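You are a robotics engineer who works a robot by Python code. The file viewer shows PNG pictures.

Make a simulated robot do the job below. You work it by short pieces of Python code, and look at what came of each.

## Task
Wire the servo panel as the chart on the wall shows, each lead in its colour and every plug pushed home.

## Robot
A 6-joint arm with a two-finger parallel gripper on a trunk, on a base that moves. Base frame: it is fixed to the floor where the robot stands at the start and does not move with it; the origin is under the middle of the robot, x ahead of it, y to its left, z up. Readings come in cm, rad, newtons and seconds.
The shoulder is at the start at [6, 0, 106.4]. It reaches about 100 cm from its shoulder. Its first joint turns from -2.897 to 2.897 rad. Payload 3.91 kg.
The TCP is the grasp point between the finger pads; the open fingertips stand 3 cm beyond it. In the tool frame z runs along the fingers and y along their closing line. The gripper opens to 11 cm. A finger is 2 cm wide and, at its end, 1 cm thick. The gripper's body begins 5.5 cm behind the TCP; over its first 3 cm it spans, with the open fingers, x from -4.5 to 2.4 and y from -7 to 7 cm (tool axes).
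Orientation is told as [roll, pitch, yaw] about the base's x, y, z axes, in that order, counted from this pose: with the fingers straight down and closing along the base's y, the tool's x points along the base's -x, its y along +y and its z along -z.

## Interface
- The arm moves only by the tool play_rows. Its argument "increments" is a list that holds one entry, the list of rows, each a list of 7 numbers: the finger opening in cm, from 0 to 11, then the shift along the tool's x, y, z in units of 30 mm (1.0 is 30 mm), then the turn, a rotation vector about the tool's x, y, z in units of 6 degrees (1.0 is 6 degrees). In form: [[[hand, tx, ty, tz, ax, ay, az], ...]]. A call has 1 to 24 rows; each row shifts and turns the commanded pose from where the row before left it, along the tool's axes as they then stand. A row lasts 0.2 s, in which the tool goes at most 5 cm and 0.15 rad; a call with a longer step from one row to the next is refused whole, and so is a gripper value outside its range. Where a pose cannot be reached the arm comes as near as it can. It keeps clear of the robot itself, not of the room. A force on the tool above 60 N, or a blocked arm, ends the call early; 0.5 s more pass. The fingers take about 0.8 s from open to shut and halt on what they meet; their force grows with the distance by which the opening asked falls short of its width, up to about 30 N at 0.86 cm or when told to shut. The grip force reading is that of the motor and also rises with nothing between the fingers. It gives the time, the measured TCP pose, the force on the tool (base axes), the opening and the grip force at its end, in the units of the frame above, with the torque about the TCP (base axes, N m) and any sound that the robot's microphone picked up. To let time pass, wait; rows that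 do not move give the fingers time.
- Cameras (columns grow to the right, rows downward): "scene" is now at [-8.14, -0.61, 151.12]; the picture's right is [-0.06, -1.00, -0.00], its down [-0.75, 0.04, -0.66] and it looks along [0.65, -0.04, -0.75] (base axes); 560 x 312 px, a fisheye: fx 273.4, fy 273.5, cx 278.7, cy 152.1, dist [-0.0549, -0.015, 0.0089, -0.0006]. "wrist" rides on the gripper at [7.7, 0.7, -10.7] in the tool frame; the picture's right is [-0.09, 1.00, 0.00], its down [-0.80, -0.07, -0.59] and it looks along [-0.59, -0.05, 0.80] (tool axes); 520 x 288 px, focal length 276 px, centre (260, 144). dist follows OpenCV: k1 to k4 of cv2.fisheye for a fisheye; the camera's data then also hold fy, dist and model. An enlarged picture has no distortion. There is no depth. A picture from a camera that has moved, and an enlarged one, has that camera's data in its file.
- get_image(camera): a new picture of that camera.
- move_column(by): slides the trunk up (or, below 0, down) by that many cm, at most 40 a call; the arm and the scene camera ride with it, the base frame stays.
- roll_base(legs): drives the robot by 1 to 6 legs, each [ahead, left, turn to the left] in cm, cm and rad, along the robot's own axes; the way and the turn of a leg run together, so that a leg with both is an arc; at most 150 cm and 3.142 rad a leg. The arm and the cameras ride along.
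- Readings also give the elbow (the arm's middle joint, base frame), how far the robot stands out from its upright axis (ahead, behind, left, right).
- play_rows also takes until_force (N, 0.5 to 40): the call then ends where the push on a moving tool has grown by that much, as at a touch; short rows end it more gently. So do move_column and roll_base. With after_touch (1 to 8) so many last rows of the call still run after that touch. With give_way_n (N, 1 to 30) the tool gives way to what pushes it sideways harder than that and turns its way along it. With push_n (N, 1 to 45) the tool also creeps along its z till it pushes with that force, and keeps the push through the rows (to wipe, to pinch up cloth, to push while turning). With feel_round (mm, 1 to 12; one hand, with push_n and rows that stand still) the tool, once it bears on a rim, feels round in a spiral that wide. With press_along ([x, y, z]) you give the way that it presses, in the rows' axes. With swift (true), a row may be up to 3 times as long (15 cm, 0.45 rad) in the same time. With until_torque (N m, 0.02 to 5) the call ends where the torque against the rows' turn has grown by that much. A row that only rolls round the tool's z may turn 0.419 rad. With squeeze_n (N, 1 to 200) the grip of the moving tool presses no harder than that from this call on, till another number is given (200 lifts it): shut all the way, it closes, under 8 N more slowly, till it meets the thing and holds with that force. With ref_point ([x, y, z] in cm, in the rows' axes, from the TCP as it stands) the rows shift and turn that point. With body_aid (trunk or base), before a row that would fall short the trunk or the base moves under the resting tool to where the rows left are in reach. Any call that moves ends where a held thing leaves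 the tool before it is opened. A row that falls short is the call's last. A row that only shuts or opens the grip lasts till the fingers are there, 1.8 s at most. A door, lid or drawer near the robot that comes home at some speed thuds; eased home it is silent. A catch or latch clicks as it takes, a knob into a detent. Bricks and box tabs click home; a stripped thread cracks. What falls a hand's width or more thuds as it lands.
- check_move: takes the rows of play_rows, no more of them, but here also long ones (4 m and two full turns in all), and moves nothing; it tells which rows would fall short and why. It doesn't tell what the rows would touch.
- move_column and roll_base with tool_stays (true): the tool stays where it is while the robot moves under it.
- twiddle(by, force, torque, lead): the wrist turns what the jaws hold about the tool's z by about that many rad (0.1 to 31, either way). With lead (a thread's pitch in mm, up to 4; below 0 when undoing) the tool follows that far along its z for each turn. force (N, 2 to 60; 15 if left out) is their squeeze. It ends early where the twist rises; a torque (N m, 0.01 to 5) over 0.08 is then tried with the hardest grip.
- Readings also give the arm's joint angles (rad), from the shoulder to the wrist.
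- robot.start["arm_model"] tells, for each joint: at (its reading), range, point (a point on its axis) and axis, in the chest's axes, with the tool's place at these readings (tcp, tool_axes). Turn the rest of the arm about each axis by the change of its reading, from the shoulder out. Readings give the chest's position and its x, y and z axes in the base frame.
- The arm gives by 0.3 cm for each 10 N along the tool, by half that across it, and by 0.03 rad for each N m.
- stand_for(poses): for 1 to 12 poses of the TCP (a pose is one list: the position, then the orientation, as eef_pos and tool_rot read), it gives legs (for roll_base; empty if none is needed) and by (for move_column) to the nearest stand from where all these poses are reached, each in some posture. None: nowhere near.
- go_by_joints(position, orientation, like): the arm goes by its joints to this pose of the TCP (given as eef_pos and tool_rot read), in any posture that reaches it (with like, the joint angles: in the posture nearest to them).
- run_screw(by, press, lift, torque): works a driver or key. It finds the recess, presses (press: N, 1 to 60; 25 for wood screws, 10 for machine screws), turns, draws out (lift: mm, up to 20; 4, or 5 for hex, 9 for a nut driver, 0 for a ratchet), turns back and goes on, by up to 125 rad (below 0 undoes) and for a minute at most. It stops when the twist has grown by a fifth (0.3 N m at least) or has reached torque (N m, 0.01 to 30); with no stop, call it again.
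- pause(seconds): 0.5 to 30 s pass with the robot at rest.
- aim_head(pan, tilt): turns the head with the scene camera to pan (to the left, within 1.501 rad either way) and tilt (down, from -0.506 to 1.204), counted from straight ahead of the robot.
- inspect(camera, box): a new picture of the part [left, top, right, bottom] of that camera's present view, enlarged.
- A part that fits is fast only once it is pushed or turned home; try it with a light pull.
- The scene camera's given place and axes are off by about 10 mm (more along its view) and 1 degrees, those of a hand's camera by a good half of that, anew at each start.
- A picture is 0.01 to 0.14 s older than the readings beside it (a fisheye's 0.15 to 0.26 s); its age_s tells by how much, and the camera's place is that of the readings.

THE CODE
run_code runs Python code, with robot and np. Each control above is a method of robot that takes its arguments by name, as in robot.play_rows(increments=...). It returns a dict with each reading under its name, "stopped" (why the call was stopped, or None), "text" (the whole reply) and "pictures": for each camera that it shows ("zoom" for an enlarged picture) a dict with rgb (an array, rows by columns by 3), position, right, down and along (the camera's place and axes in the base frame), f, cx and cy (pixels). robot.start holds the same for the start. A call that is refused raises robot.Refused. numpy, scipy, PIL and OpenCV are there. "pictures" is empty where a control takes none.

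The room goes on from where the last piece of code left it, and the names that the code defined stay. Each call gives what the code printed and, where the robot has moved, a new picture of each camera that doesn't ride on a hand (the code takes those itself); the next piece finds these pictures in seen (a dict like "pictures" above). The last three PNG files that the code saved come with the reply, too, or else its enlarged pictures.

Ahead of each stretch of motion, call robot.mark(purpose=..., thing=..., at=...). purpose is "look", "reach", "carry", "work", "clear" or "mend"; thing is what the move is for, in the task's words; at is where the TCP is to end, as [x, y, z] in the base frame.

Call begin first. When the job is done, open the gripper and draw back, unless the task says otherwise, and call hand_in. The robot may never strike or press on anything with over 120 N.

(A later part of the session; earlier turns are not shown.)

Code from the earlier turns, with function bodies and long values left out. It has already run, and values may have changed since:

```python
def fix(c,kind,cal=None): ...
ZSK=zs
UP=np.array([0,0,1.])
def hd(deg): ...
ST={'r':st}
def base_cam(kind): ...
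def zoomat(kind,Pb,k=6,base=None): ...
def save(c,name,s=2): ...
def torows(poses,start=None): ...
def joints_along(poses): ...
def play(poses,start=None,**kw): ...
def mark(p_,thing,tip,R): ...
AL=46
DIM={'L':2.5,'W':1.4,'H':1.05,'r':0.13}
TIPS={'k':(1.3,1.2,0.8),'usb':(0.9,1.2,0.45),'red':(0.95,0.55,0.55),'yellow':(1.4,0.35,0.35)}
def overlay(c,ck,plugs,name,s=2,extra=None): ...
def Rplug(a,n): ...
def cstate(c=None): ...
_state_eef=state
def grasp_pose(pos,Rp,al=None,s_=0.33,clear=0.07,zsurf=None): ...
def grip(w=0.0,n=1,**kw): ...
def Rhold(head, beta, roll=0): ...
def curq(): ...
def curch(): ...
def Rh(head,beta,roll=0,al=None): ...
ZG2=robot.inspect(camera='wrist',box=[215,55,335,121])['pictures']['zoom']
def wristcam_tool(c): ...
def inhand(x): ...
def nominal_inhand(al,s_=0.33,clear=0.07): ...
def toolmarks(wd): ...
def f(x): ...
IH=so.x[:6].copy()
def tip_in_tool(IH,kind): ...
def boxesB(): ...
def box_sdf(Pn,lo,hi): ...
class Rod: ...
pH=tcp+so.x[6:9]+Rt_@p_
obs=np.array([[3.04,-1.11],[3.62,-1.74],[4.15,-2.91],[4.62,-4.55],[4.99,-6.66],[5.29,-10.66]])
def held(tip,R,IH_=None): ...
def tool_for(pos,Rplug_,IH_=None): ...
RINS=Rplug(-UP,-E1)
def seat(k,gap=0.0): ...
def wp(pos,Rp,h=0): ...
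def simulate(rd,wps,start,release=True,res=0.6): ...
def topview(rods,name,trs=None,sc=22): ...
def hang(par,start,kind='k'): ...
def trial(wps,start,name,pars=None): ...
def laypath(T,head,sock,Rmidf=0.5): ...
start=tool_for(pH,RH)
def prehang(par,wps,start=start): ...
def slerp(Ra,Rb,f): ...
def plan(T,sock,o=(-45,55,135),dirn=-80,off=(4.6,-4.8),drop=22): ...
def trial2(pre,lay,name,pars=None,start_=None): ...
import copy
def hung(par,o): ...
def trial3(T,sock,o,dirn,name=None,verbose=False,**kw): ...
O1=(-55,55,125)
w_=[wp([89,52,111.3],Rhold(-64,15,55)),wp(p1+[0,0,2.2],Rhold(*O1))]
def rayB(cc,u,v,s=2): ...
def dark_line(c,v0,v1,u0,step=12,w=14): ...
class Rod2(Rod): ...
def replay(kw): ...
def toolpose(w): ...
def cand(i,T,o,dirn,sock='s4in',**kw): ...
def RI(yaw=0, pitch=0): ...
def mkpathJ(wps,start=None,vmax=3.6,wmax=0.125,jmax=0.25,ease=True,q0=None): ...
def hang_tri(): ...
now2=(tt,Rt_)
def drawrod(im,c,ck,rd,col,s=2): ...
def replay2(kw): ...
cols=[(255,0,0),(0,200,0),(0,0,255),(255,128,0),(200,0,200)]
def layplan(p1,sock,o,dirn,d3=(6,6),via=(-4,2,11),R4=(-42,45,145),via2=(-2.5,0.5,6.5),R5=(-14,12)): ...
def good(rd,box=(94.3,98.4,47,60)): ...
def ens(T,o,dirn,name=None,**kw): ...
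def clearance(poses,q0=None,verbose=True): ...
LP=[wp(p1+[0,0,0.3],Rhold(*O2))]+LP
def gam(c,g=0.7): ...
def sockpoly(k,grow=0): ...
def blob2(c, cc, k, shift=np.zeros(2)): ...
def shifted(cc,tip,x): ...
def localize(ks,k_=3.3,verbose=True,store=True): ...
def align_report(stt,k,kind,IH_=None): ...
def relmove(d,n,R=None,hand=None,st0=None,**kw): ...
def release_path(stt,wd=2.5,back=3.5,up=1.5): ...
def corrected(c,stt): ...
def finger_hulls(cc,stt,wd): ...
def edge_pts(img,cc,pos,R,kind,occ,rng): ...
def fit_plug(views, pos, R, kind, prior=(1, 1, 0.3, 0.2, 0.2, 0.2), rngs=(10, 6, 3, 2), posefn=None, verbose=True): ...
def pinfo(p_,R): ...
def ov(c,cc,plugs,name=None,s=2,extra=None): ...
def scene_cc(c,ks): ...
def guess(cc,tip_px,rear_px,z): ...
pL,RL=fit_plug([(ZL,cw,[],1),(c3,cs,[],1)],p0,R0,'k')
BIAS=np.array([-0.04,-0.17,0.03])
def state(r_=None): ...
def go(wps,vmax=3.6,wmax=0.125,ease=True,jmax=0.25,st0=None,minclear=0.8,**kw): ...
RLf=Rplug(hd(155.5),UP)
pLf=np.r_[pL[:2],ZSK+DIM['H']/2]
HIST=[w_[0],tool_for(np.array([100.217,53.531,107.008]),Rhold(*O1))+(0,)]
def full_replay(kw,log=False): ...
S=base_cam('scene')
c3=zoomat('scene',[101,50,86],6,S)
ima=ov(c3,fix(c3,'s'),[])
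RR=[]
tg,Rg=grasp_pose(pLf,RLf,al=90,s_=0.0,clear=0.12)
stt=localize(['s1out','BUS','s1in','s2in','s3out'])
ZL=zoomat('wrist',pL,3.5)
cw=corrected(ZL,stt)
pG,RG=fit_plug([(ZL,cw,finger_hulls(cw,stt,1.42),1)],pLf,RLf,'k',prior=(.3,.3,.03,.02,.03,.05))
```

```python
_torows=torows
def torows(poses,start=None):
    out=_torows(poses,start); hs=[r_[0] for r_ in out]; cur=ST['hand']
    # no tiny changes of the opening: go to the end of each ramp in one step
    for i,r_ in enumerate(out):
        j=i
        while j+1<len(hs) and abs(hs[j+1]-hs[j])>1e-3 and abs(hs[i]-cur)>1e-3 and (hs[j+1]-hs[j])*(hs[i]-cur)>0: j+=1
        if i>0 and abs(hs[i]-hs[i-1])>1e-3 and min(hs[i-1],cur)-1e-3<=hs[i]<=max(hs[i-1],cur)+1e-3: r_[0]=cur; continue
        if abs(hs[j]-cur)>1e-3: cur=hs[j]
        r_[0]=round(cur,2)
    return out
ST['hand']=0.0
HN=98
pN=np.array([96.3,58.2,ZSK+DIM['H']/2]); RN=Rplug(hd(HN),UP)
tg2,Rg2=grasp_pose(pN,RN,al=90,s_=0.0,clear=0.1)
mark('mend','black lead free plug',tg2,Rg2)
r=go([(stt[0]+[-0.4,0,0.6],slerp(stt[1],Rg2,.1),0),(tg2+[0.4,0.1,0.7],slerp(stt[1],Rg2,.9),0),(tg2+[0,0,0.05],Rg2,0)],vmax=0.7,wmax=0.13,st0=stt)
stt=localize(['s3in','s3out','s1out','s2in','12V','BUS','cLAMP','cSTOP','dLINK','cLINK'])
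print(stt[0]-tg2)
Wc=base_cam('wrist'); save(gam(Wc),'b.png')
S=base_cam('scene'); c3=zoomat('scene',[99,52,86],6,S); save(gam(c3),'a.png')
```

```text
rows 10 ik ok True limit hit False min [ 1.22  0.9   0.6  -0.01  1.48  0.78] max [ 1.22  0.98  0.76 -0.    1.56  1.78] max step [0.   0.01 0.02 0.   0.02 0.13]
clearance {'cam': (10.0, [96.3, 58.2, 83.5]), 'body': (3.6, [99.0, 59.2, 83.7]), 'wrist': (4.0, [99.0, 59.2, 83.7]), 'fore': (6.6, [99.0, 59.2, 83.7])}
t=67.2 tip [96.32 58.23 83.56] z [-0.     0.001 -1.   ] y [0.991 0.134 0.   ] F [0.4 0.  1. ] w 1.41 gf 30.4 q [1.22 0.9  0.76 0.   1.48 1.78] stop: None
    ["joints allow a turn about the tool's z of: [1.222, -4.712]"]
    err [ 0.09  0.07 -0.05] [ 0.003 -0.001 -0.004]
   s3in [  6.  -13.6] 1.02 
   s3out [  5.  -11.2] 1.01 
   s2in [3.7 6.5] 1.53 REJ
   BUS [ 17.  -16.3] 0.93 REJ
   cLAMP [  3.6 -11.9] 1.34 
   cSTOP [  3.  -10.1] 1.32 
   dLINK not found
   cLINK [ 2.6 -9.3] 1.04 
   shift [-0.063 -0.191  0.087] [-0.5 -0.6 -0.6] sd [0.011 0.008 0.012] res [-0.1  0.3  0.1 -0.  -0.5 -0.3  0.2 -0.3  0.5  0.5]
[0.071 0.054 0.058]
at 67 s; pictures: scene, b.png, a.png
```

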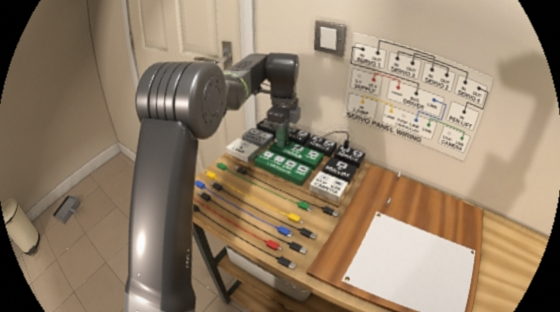

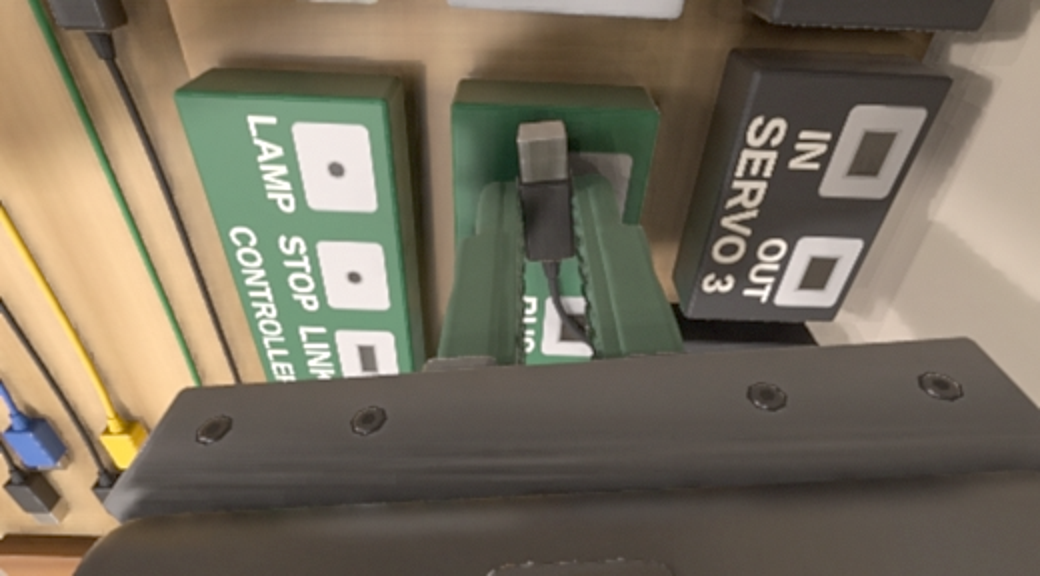

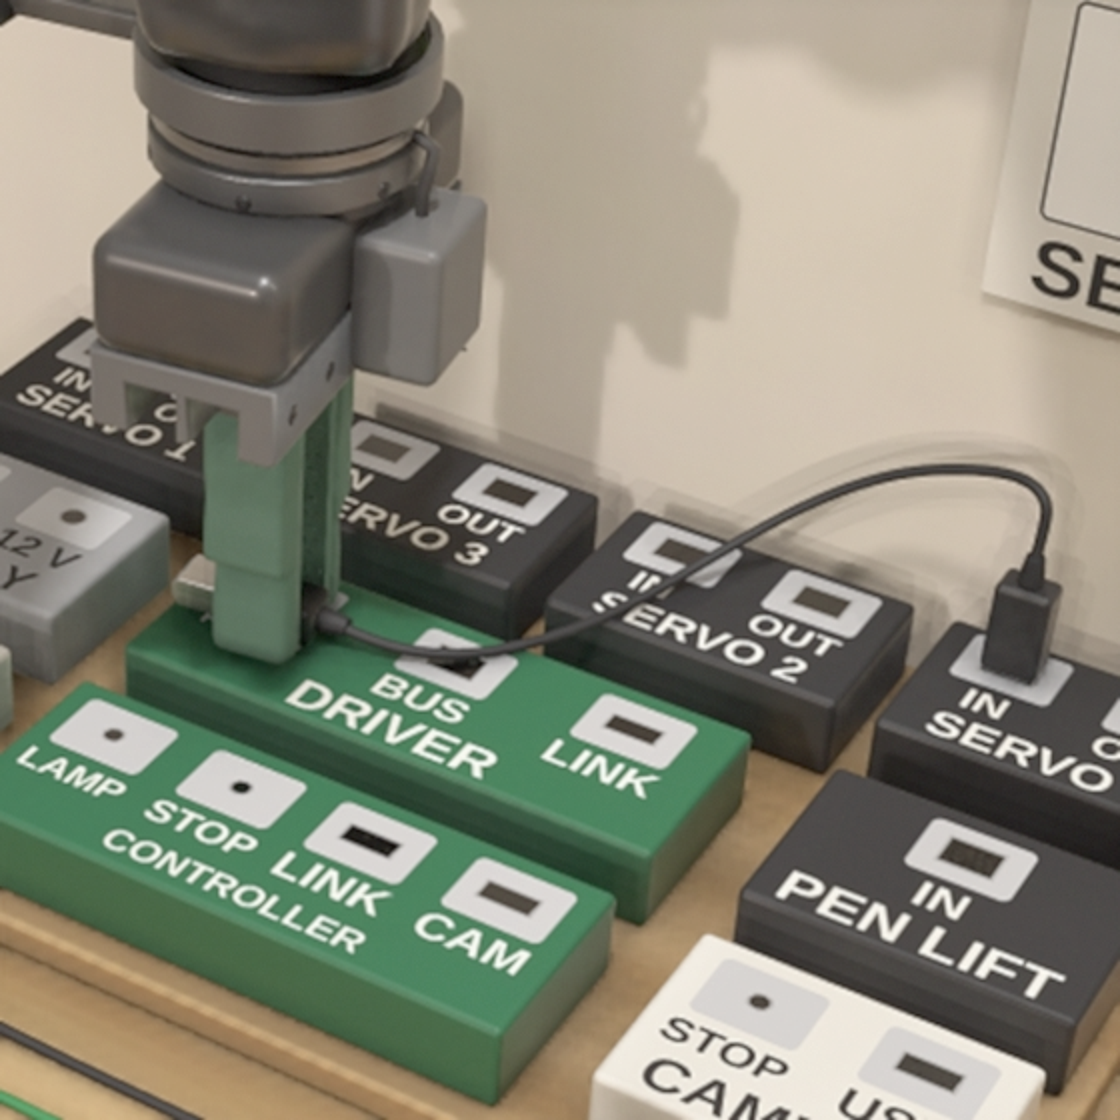

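```python
pN2=pN+[0.07,0.05,0]
ps=[(stt[0],stt[1],1.9)]*2
for al in np.linspace(90,AL,8)[1:]:
    f_=(90-al)/(90-AL); t,R=grasp_pose(pN2,RN,al=al,s_=0.33*f_,clear=0.2 if al>AL+1 else 0.15); ps.append((t,R,1.9))
joints_along(ps); clearance(ps)
mark('reach','black lead free plug',*ps[-1][:2])
r=play(ps,stt)
stt=localize(['s3in','s1out','12V','cLAMP','cSTOP','lampIN','s3out'])
def zoomtip(): return robot.inspect(camera='wrist',box=[195,55,355,143])['pictures']['zoom']
ZL=zoomtip(); cw=corrected(ZL,stt)
pG,RG=fit_plug([(ZL,cw,finger_hulls(cw,stt,1.9),1)],pN2,RN,'k',prior=(.4,.4,.02,.02,.02,.3),rngs=(16,10,5,3,2)); ov(ZL,cw,[(pG,RG,'k')],'a.png')
print(stt[0]-grasp_pose(pG,RG)[0])
```

```text
rows 9 ik ok True limit hit False min [1.22 0.89 0.74 0.   1.48 1.45] max [1.49 0.93 0.76 0.77 1.54 1.78] max step [0.04 0.02 0.01 0.11 0.02 0.05]
clearance {'cam': (8.2, [96.3, 58.6, 84.2]), 'body': (3.9, [96.3, 58.6, 84.2]), 'wrist': (4.4, [96.3, 58.6, 84.2]), 'fore': (4.3, [96.3, 58.6, 84.2])}
t=69.8 tip [96.19 58.4  84.42] z [-0.092  0.691 -0.717] y [0.991 0.135 0.003] F [-0.3  0.2 -0.6] w 1.92 gf 0.0 q [1.49 0.92 0.75 0.77 1.53 1.46] stop: None
    ["joints allow a turn about the tool's z of: [1.396, -4.363]"]
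    err [-0.01  0.    0.19] [ 0.007 -0.004 -0.003]
   s3in [  5.  -15.8] 1.0 
   s1out not found
   12V not found
   cLAMP [  2.5 -13.7] 1.3 
   cSTOP [  2.6 -13.6] 1.33 
   s3out [  5.2 -15.7] 1.01 
   shift [-0.046 -0.26  -0.076] [-0.3  0.5 -1.3] sd [0.012 0.007 0.014] res [-0.2  0.  -0.1 -0.   0.1 -0.1  0.2  0.2]
fit n [62] rms 0.35 pos [96.31 58.12 83.87] head 102.8 pitch -0.1 roll 0.0
[0.071 0.049 0.167]
at 70 s; pictures: scene, a.png
```

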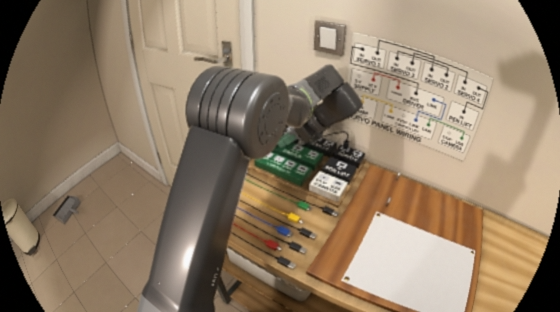

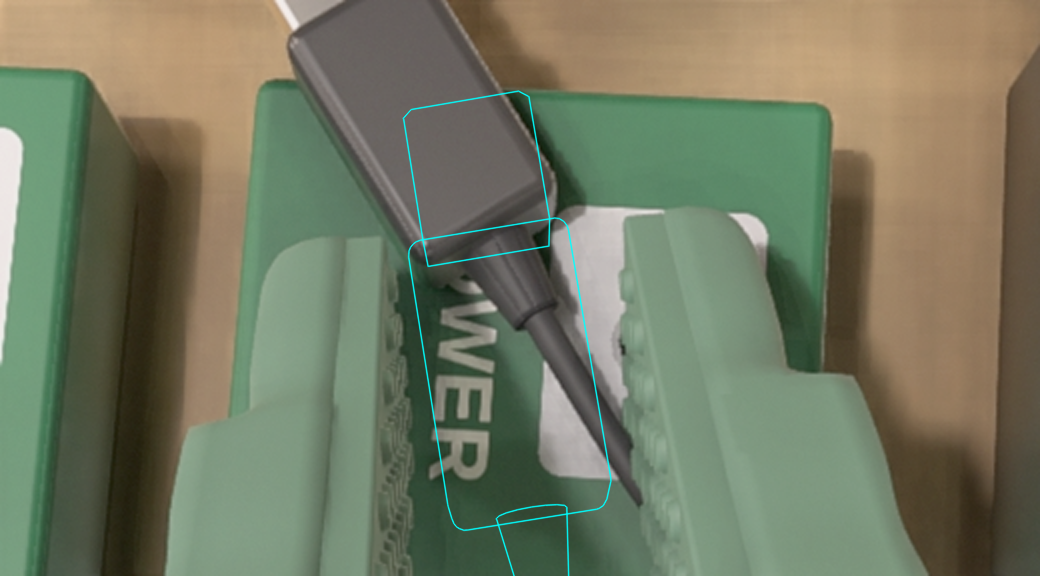

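```python
ZL=robot.inspect(camera='wrist',box=[175,15,375,125])['pictures']['zoom']; cw=corrected(ZL,stt)
z0=corrected(zoomtip(),stt)
p0,R0=guess(z0,(350,0),(490,228),ZSK+.6)
pG,RG=fit_plug([(ZL,cw,finger_hulls(cw,stt,1.9),1)],p0,R0,'k',prior=(.4,.4,.03,.04,.04,.3),rngs=(12,8,5,3,2)); ov(ZL,cw,[(pG,RG,'k')],'a.png')
S=base_cam('scene'); c3=zoomat('scene',[99,50,87],5,S); save(gam(c3),'b.png')
```

```text
fit n [96] rms 0.25 pos [95.41 60.42 83.96] head 124.8 pitch 0.2 roll -6.0
at 70 s; pictures: a.png, b.png
```

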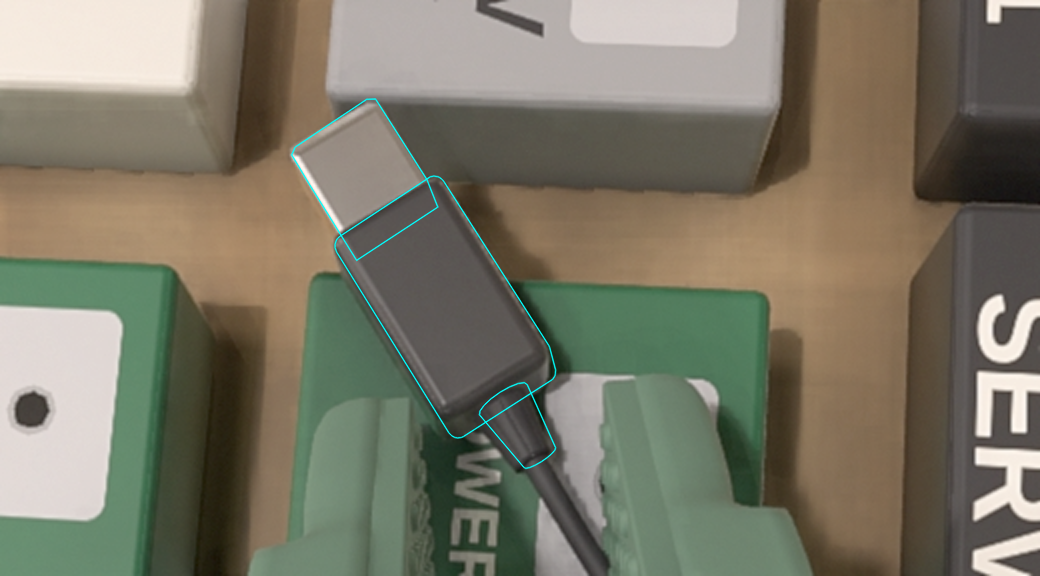

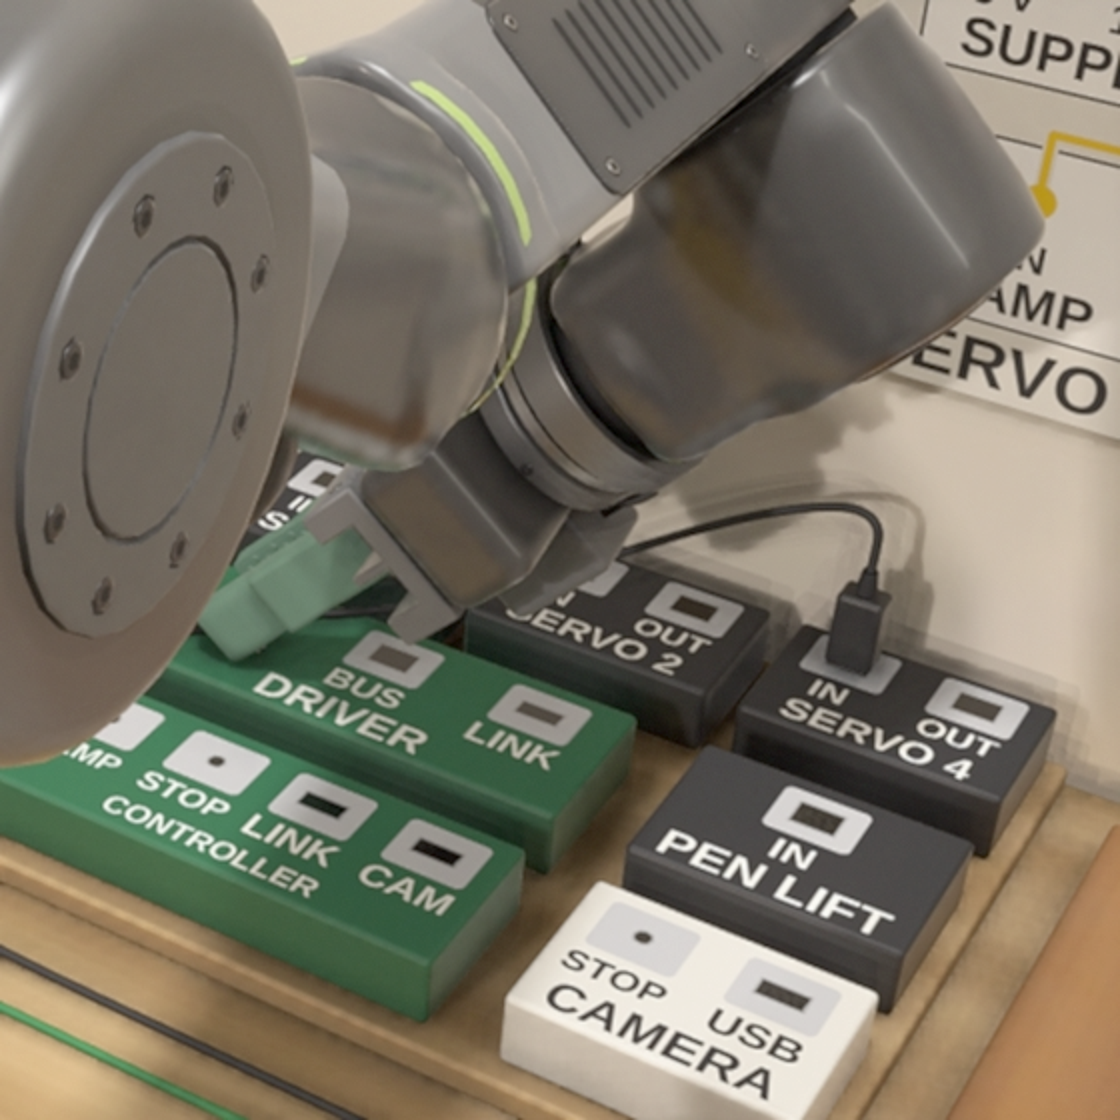

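```python
pF=np.r_[pG[:2],ZSK+DIM['H']/2]; RF=Rplug(hd(113),UP)
tg,Rg=grasp_pose(pF,RF,al=48,s_=0.25,clear=0.1)
mark('reach','black lead free plug',tg,Rg)
r=go([((stt[0]+tg)/2+[0,0,0.7],slerp(stt[1],Rg,.7),3.0),(tg+[0,0,0.05],Rg,3.0)],vmax=0.6,wmax=0.08,st0=stt)
stt=localize(['s3in','s1out','12V','cLAMP','cSTOP','lampIN','s3out','5V'])
ZL=zoomtip(); cw=corrected(ZL,stt)
pG,RG=fit_plug([(ZL,cw,finger_hulls(cw,stt,3.0),1)],pG,RG,'k',prior=(.4,.4,.03,.04,.04,.3),rngs=(16,10,5,3,2)); ov(ZL,cw,[(pG,RG,'k')],'a.png')
print(stt[0]-tg, stt[1].T@(pG-stt[0]))
```

```text
rows 7 ik ok True limit hit False min [1.43 0.92 0.59 0.71 1.53 1.35] max [1.49 1.   0.75 0.77 1.73 1.46] max step [0.01 0.02 0.05 0.02 0.06 0.02]
clearance {'cam': (8.1, [95.9, 59.4, 84.9]), 'body': (2.6, [95.5, 60.2, 84.6]), 'wrist': (1.5, [95.3, 60.6, 84.2]), 'fore': (2.2, [95.4, 60.5, 84.3])}
t=71.8 tip [95.27 60.77 84.14] z [-0.264  0.614 -0.744] y [ 0.92   0.392 -0.003] F [ 0.6 -0.7 -0.6] w 2.99 gf 0.1 q [1.43 1.   0.6  0.71 1.73 1.35] stop: None
    ["joints allow a turn about the tool's z of: [1.571, -4.363]"]
    err [-0.11 -0.01 -0.03] [0.002 0.001 0.003]
   s3in [6.4 3.4] 1.57 REJ
   s1out [ 6.2 -8.7] 1.0 
   12V [ 4.1 -8. ] 1.28 
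   cLAMP [ 2.4 -6.2] 1.32 
   cSTOP [ 1.9 -4.5] 1.31 
   s3out [22.9  3. ] 0.52 REJ
   shift [-0.029 -0.12  -0.089] [ 0.6 -0.7 -2.5] sd [0.01  0.008 0.017] res [ 0.2  0.2 -0.1 -0.  -0.5  0.5  0.4 -0.7]
fit n [105] rms 0.16 pos [95.35 60.38 84.09] head 124.3 pitch 0.8 roll -2.1
[-0.098  0.04  -0.095] [-0.213  0.002 -0.268]
at 72 s; pictures: scene, a.png
```

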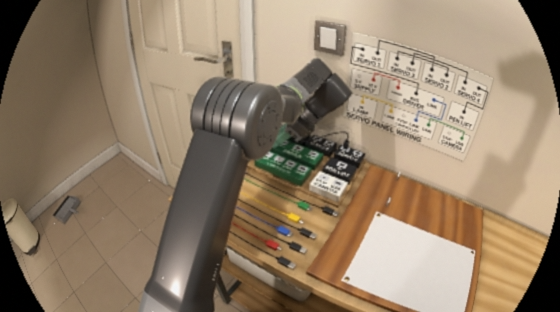

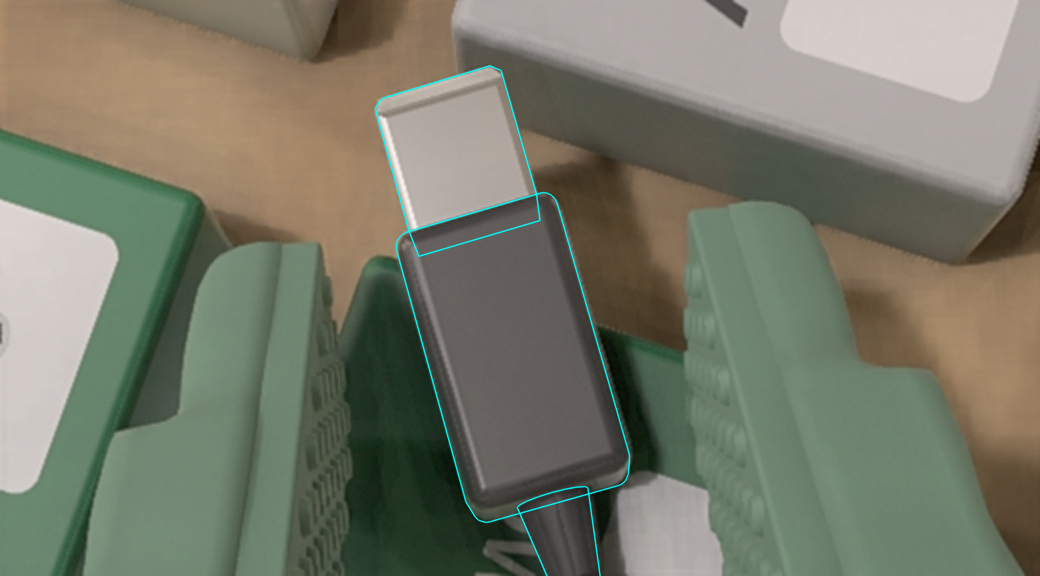

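```python
r=grip(0.0)
def fit_inhand(kind,x0,wd=1.42,name='a.png',prior=(.3,.03,.3,1.5,1.0,1.0),rngs=(14,8,4,2)):
    Z=robot.inspect(camera='wrist',box=[205,55,345,132])['pictures']['zoom']; cw=wristcam_tool(Z)
    occ=finger_hulls(cw,(np.array([0,0,3.]),np.eye(3)),wd+0.1); x0=np.array(x0,float); out={}
    def pf(x): out['x']=x0+x*[1,1,1,57.3,57.3,57.3]; return inhand(out['x'])
    p_,R=fit_plug([(Z,cw,occ,1)],*inhand(x0),kind,prior=np.array(prior)/[1,1,1,57.3,57.3,57.3],rngs=rngs,posefn=pf,verbose=False)
    ov(Z,cw,[(p_,R,kind)],name); x=out['x']; print('in hand',x.round(2),'shift in plug axes',(R.T@(x[:3]-x0[:3])).round(2)); return x
print('first plug check:'); 
cw=wristcam_tool(ZG2); xx={}
def pf(x): xx['x']=IH+x*[1,1,1,57.3,57.3,57.3]; return inhand(xx['x'])
fit_plug([(ZG2,cw,finger_hulls(cw,(np.array([0,0,3.]),np.eye(3)),1.52),1)],*inhand(IH),'k',prior=np.array([.3,.03,.3,.02,.02,.02]),posefn=pf,rngs=(4,2),verbose=False); print(xx['x'],IH)
IH2=fit_inhand('k',nominal_inhand(48,0.25,0.03))
```

```text
t=72.5 tip [95.27 60.77 84.17] z [-0.264  0.609 -0.748] y [ 0.92   0.393 -0.004] F [ 0.2 -0.4  0.8] w 1.41 gf 30.1 q [1.43 1.   0.6  0.71 1.73 1.36] stop: None
    ['mean force: [-0.2, -0.08, 0.12]', "joints allow a turn about the tool's z of: [1.571, -4.363]"]
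first plug check:
[-0.461 -0.009  3.064 46.63   0.488 -0.003] [-0.387  0.012  2.927 45.604  0.617  0.05 ]
in hand [-0.2   0.01  2.71 46.03 -0.79  0.14] shift in plug axes [-0.1  -0.01  0.27]
at 73 s; pictures: scene, a.png
```

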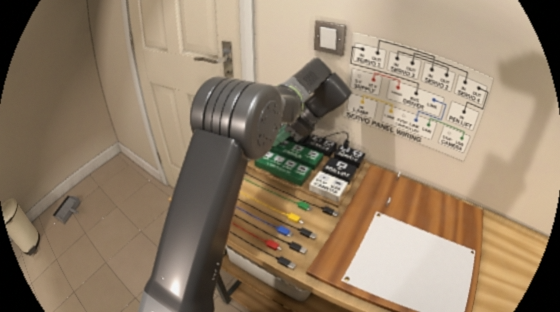

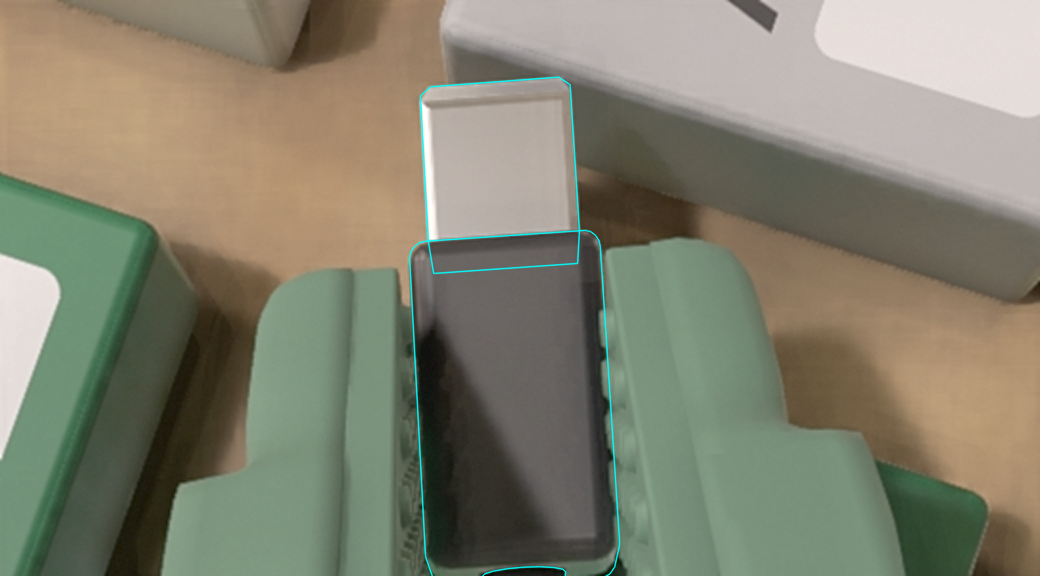

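```python
IH=nominal_inhand(48,0.3,0.0)
stt=state()
Rmid=Rh(75,8,0,48)
mark('carry','black lead plug to SERVO 3 OUT',*tool_for(seat('s3out'),RINS))
r=go([(stt[0]+[0.1,-0.4,2.0],stt[1],0),([97.5,55,92],Rmid,0)],vmax=2.0,wmax=0.13,st0=stt)
stt=state()
c4=zoomat('scene',stt[0],8); overlay(c4,'s',[held(*stt,IH)+('k',)],'a.png')
```

```text
rows 9 ik ok True limit hit False min [1.43 0.75 0.55 0.56 1.39 1.36] max [1.48 1.   0.8  0.71 1.78 1.88] max step [0.01 0.05 0.05 0.03 0.08 0.09]
clearance {'cam': (8.1, [97.5, 55.0, 92.0]), 'body': (2.6, [95.4, 60.2, 86.6]), 'wrist': (1.4, [95.4, 60.2, 86.6]), 'fore': (2.3, [95.3, 60.6, 85.1])}
t=74.9 tip [97.51 54.91 91.86] z [ 0.144  0.539 -0.83 ] y [ 0.966 -0.259 -0.001] F [-0.2 -0.1 -0.6] w 1.41 gf 29.9 q [1.47 0.75 0.81 0.56 1.38 1.88] stop: None
    ["joints allow a turn about the tool's z of: [1.047, -4.887]"]
    err [ 0.1  -0.18 -0.09] [ 0.    -0.001  0.001]
at 75 s; pictures: scene, a.png
```

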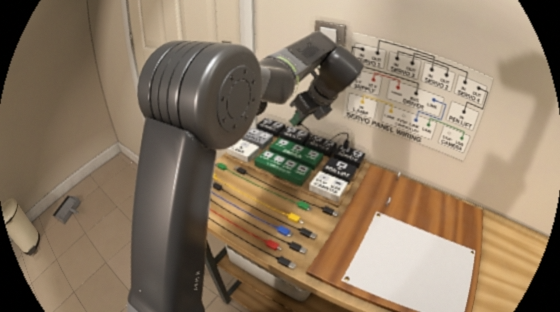

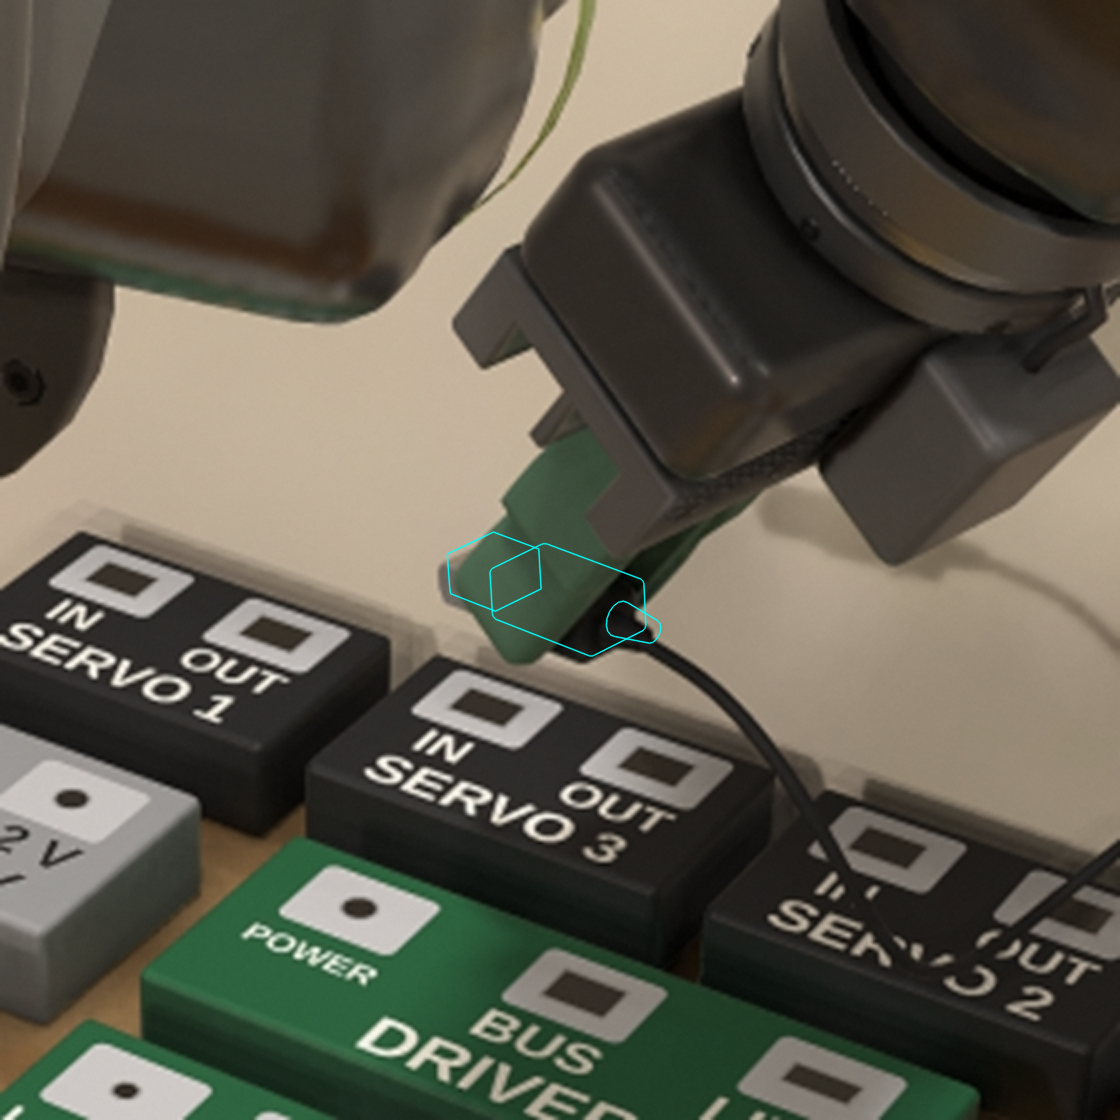

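```python
def fit_inhand(kind,x0,wd=1.42,name='a.png',prior=(.3,.03,.012,0.4,1.0,1.0),rngs=(14,8,4,2)):
    Z=robot.inspect(camera='wrist',box=[205,55,345,132])['pictures']['zoom']; cw=wristcam_tool(Z)
    occ=finger_hulls(cw,(np.array([0,0,3.]),np.eye(3)),wd+0.1); x0=np.array(x0,float); out={}; R0=inhand(x0)[1]
    def pf(x): out['x']=x0+np.r_[R0@x[:3],x[3:]*57.3]; return inhand(out['x'])
    p_,R=fit_plug([(Z,cw,occ,1)],*inhand(x0),kind,prior=np.array(prior)/[1,1,1,57.3,57.3,57.3],rngs=rngs,posefn=pf,verbose=False)
    if name: ov(Z,cw,[(p_,R,kind)],name)
    x=out['x']; fc=R.T@(np.array([np.cos(0),0,3])-p_)
    print('in hand',x.round(2),'shift in plug axes',(R.T@(x[:3]-x0[:3])).round(2),'finger corner behind face by',round(DIM['L']/2-fc[0],2)); return x
IH=fit_inhand('k',nominal_inhand(48.0,0.25,-0.06),name='c.png')
S_=seat('s3out')
w2=wp(S_+[-0.4,0,3.6],RINS); w3=wp(S_+[0,0,2.0],RINS)
r=go([((stt[0]+w2[0])/2+[0,0,1],slerp(stt[1],w2[1],.6),0),w2,w3],vmax=2.0,wmax=0.135,st0=stt)
stt=localize(['s2in','s3out','s3in','s2out','s1out']); align_report(stt,'s3out','k')
def look_in(k,stt,kind,name='a.png'):
    Z=robot.inspect(camera='wrist',box=[175,25,375,135])['pictures']['zoom']; ov(Z,corrected(Z,stt),[held(*stt)+(kind,)],name,extra=[sockpoly(k)])
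look_in('s3out',stt,'k'); save(gam(base_cam('wrist')),'b.png')
```

```text
in hand [-0.28  0.01  2.87 47.76 -0.31 -0.  ] shift in plug axes [-0.05 -0.01  0.  ] finger corner behind face by 0.24
rows 18 ik ok True limit hit False min [ 1.21  0.69  0.78 -0.74  0.38  0.85] max [1.47 0.76 1.31 0.56 1.39 1.88] max step [0.03 0.03 0.06 0.14 0.12 0.09]
clearance {'cam': (4.8, [105.0, 56.2, 86.3]), 'body': (4.2, [99.4, 55.2, 91.6]), 'wrist': (7.5, [98.3, 55.0, 91.8]), 'fore': (9.5, [97.7, 54.8, 91.9])}
t=78.8 tip [105.    56.3   86.31] z [ 0.741 -0.003 -0.672] y [-0.003  1.    -0.007] F [-0.1  0.8 -0.1] w 1.41 gf 29.8 q [ 1.23  0.75  1.31 -0.77  0.37  0.96] stop: None
    ["joints allow a turn about the tool's z of: [2.094, -3.84]"]
    err [-0.05  0.11 -0.02] [-0.002  0.     0.001]
   s2in [9.1 2.3] 0.96 
   s3out [8.7 3.1] 0.96 
   s3in [7.6 3.2] 1.0 
   s2out [8.9 2.1] 0.96 
   s1out [8.3 3.5] 0.97 
   shift [-0.044 -0.144 -0.049] [-1.3  0.1 -0.4] sd [0.015 0.01  0.007] res [-0.4  0.2 -0.3 -0.4  1.1 -0.   0.2  0.1 -0.4  0.1]
tip - socket [-0.054  0.125  0.638] axis [-0.001 -0.003 -1.   ] w [ 0.    -1.     0.003]
at 79 s; pictures: scene, c.png, a.png, b.png
```

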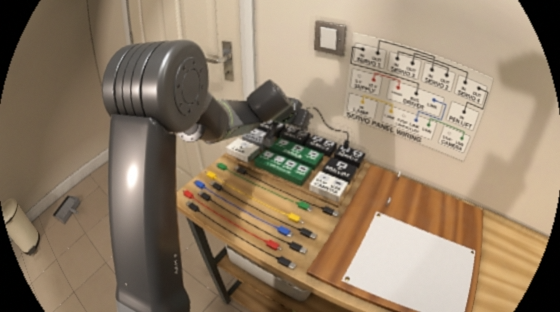

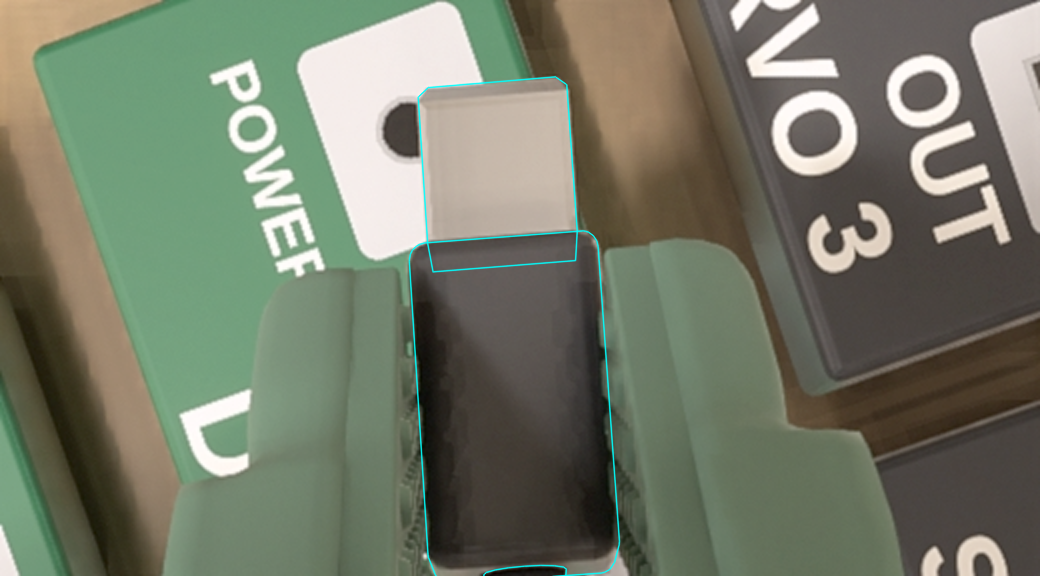

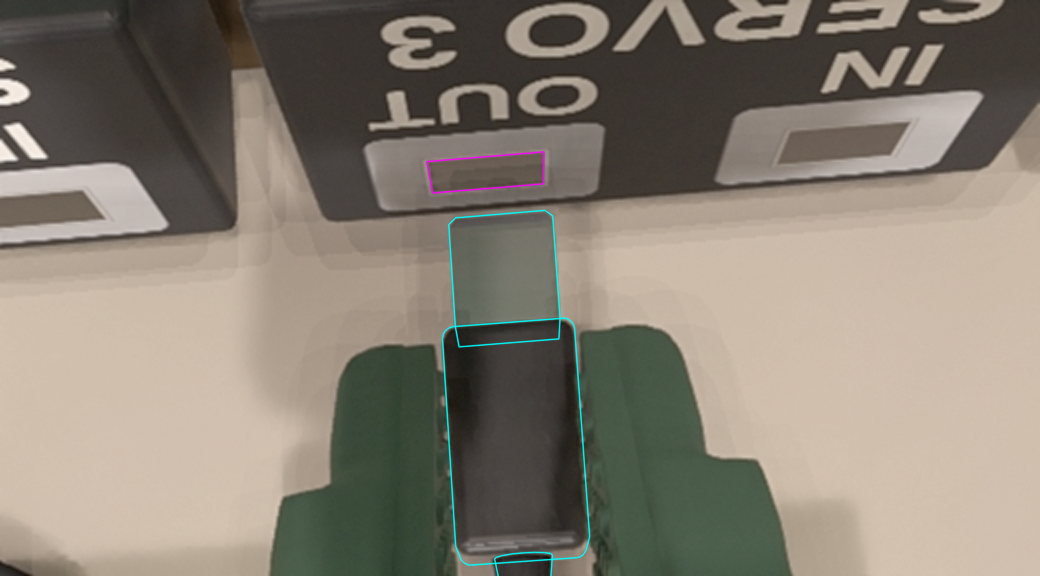

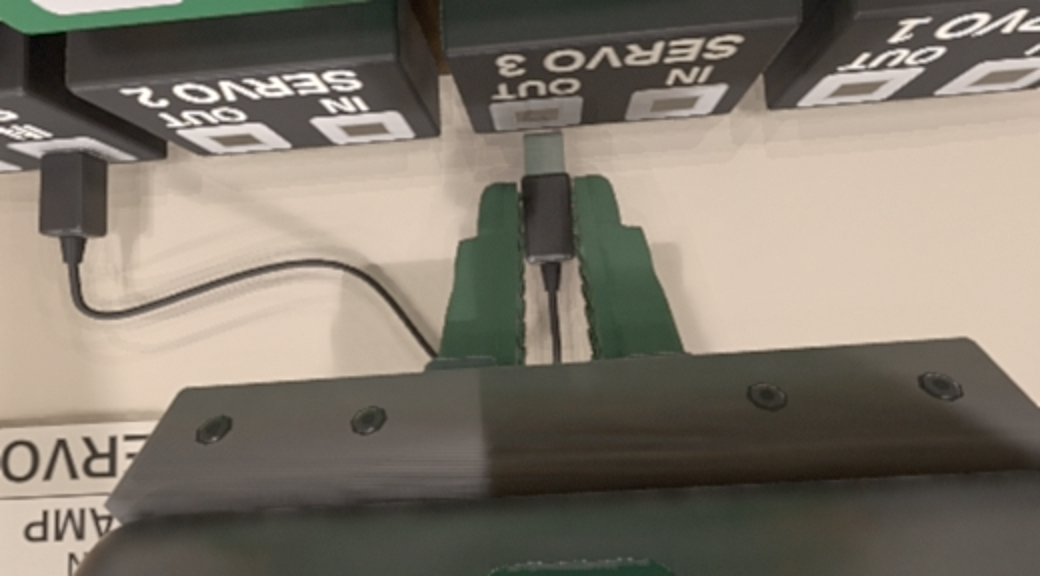

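```python
def insert(k,kind,stt,over=0.8,fmax=19,label=None):
    d=align_report(stt,k,kind); depth=TIPS[kind][0]; tot=d[2]+depth+over
    mark('work',label or ('plug into '+k),*tool_for(seat(k),RINS))
    lat=-d[:2]; path=[np.r_[lat*.75,-d[2]*.25],np.r_[lat,-d[2]*.55]]; z0=d[2]*.55
    n=int(np.ceil((tot-z0)/0.3)); path+=[np.r_[lat,-(z0+(tot-z0)*(i+1)/n)] for i in range(n)]
    path+=[path[-1],path[-1]+[0,0,over*.5],path[-1]+[0,0,over*.9]]
    return relmove(path,0,st0=stt,until_force=fmax)
r=insert('s3out','k',stt,label='black lead plug into SERVO 3 OUT')
stt=localize(['s2in','s3in','s2out','s1out'],verbose=False); align_report(stt,'s3out','k'); look_in('s3out',stt,'k')
```

```text
tip - socket [-0.054  0.125  0.638] axis [-0.001 -0.003 -1.   ] w [ 0.    -1.     0.003]
t=81.7 tip [104.85  56.34  84.39] z [ 0.746 -0.005 -0.666] y [ 0.001  1.    -0.006] F [-0.5  1.   3.4] w 1.41 gf 29.9 q [ 1.24  0.77  1.35 -0.88  0.32  1.08] stop: None
    ["joints allow a turn about the tool's z of: [1.92, -4.014]", 'heard: snap']
tip - socket [-0.077  0.031 -1.24 ] axis [ 0.005 -0.002 -1.   ] w [ 0.    -1.     0.002]
at 82 s; pictures: scene, a.png
```

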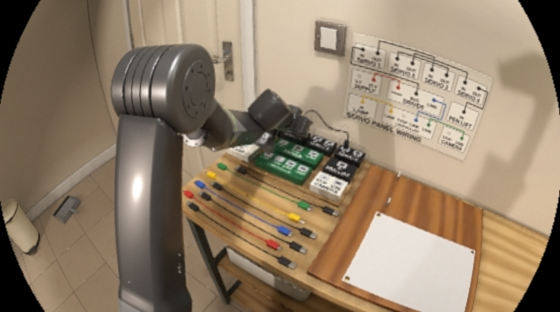

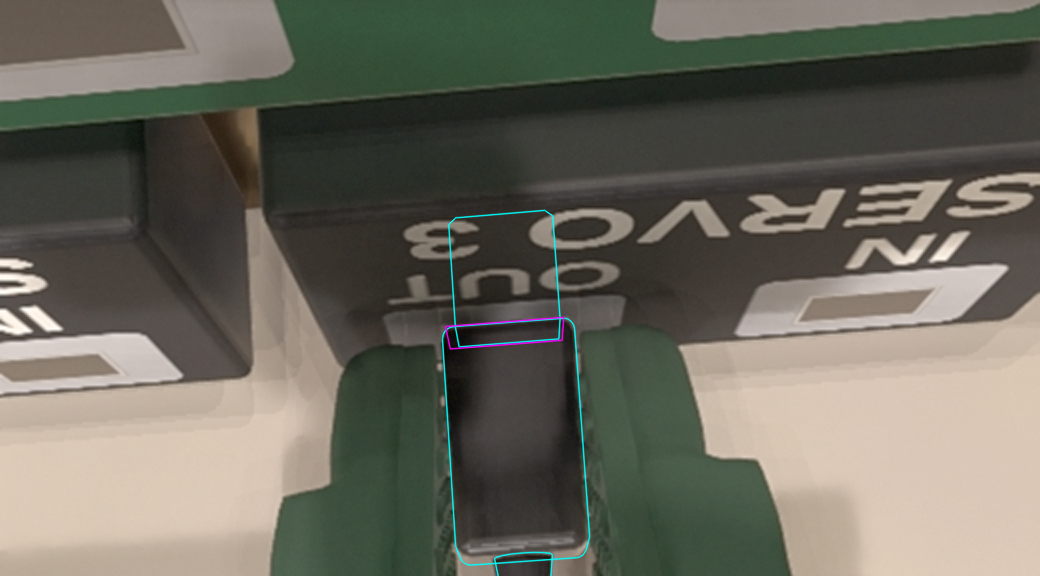

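```python
STT_DONE=stt; IH_DONE=IH.copy()
class Rod3(Rod2):
    def __init__(s,ty=0.3,hard=0.1,**kw):
        Rod2.__init__(s,**kw); s.ty=ty; s.hard=hard
    def step(s,*a,**k):
        Rod2.step(s,*a,**k)
        d=s.th-s.th0; m=np.linalg.norm(d[:,1:],axis=1); lim=s.ty+s.hard*np.linalg.norm(s.th0[:,1:],axis=1)
        ex=np.maximum(m-lim,0)/np.maximum(m,1e-9); s.th0[:,1:]+=0.7*ex[:,None]*d[:,1:]
        return s
def mkrod(kw,kind='k'): return Rod3(kind=kind,**kw) if 'ty' in kw else Rod2(kind=kind,**kw)
IH=np.array([-0.387,0.012,2.927,45.6,0.6,0.05])
def full_replay(kw):
    rd=mkrod(kw)
    for i in range(25): rd.step(*held(*start),damp=0.01)
    q=rd.prev[:rd.N+1]-pH; a=np.interp(-obs[:,1],-q[:,2],q@hd(108)).round(1)
    simulate(rd,HIST,start,release=False,res=1.0); n1=np.degrees(np.arctan2(rd.Re[1,2],rd.Re[0,2]))%360; t1=rd.pc+2.53*rd.Re[:,0]
    simulate(rd,[now2+(0,)],HIST[-1][:2],release=False,res=1.0); n2=np.degrees(np.arctan2(rd.Re[1,2],rd.Re[0,2]))%360; t2=rd.pc+2.53*rd.Re[:,0]
    simulate(rd,LP[:4],now2,release=False); mid=rd.info()
    simulate(rd,LP[4:],LP[3][:2])
    print(kw,'\n   ',a,t1.round(1),round(n1),t2.round(1),round(n2),'| mid',mid,'| end',rd.info()); return rd
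print('obs',obs[:,0],'99.8 58.6 84.6 161; 97.9 59 85.3 182; end 99.2 59.3 head 155')
E3=[dict(ty=.3,EI=250,k0=100,N=15,mp=20,mu=.5),dict(ty=.2,EI=300,k0=100,N=15,mp=20,mu=.4,hard=.2),dict(ty=.3,EI=400,k0=100,N=15,mp=60,mu=.4,fr=10),dict(ty=.15,EI=300,k0=100,N=15,mp=10,mu=.6,fr=5),dict(ty=.4,EI=150,k0=100,N=15,mp=15,mu=.4,fr=8,gj=.4)]
RR=[full_replay(k) for k in E3]; topview(RR,'a.png')
```

```text
obs [3.04 3.62 4.15 4.62 4.99 5.29] 99.8 58.6 84.6 161; 97.9 59 85.3 182; end 99.2 59.3 head 155
{'ty': 0.3, 'EI': 250, 'k0': 100, 'N': 15, 'mp': 20, 'mu': 0.5} 
    [3.5 3.9 4.3 4.6 4.8 4.9] [100.5  57.2  85.1] 126 [98.7 58.5 85.2] 147 | mid pos [99.1 55.6 83.2] head 91 pitch -1 roll 59 | end pos [99.6 56.8 81.9] head 86 pitch 0 roll 90
{'ty': 0.2, 'EI': 300, 'k0': 100, 'N': 15, 'mp': 20, 'mu': 0.4, 'hard': 0.2} 
    [3.6 3.9 4.3 4.6 4.8 5. ] [100.7  57.4  85.5] 118 [98.6 59.  85.6] 139 | mid pos [99.1 56.2 83.2] head 91 pitch -1 roll 59 | end pos [99.5 56.8 81.9] head 89 pitch 1 roll 90
{'ty': 0.3, 'EI': 400, 'k0': 100, 'N': 15, 'mp': 60, 'mu': 0.4, 'fr': 10} 
    [3.5 3.8 4.2 4.5 4.7 4.7] [100.3  56.8  85. ] 126 [98.2 58.3 85.1] 140 | mid pos [100.   55.6  82.1] head 100 pitch 5 roll 46 | end pos [99.6 56.4 81.9] head 85 pitch 1 roll 89
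{'ty': 0.15, 'EI': 300, 'k0': 100, 'N': 15, 'mp': 10, 'mu': 0.6, 'fr': 5} 
    [3.6 3.9 4.3 4.6 4.8 5. ] [100.9  57.2  85.5] 115 [99.3 58.5 85.6] 128 | mid pos [100.5  57.7  83.7] head 169 pitch 67 roll 45 | end pos [100.8  57.8  83.4] head 167 pitch 52 roll -3
{'ty': 0.4, 'EI': 150, 'k0': 100, 'N': 15, 'mp': 15, 'mu': 0.4, 'fr': 8, 'gj': 0.4} 
    [3.6 3.9 4.4 4.7 4.9 4.9] [99.5 57.1 85.1] 128 [97.3 58.5 85. ] 143 | mid pos [99.8 56.3 83.8] head 114 pitch -5 roll 75 | end pos [100.2  57.3  82.3] head 110 pitch 14 roll 90
at 82 s; pictures: a.png
```

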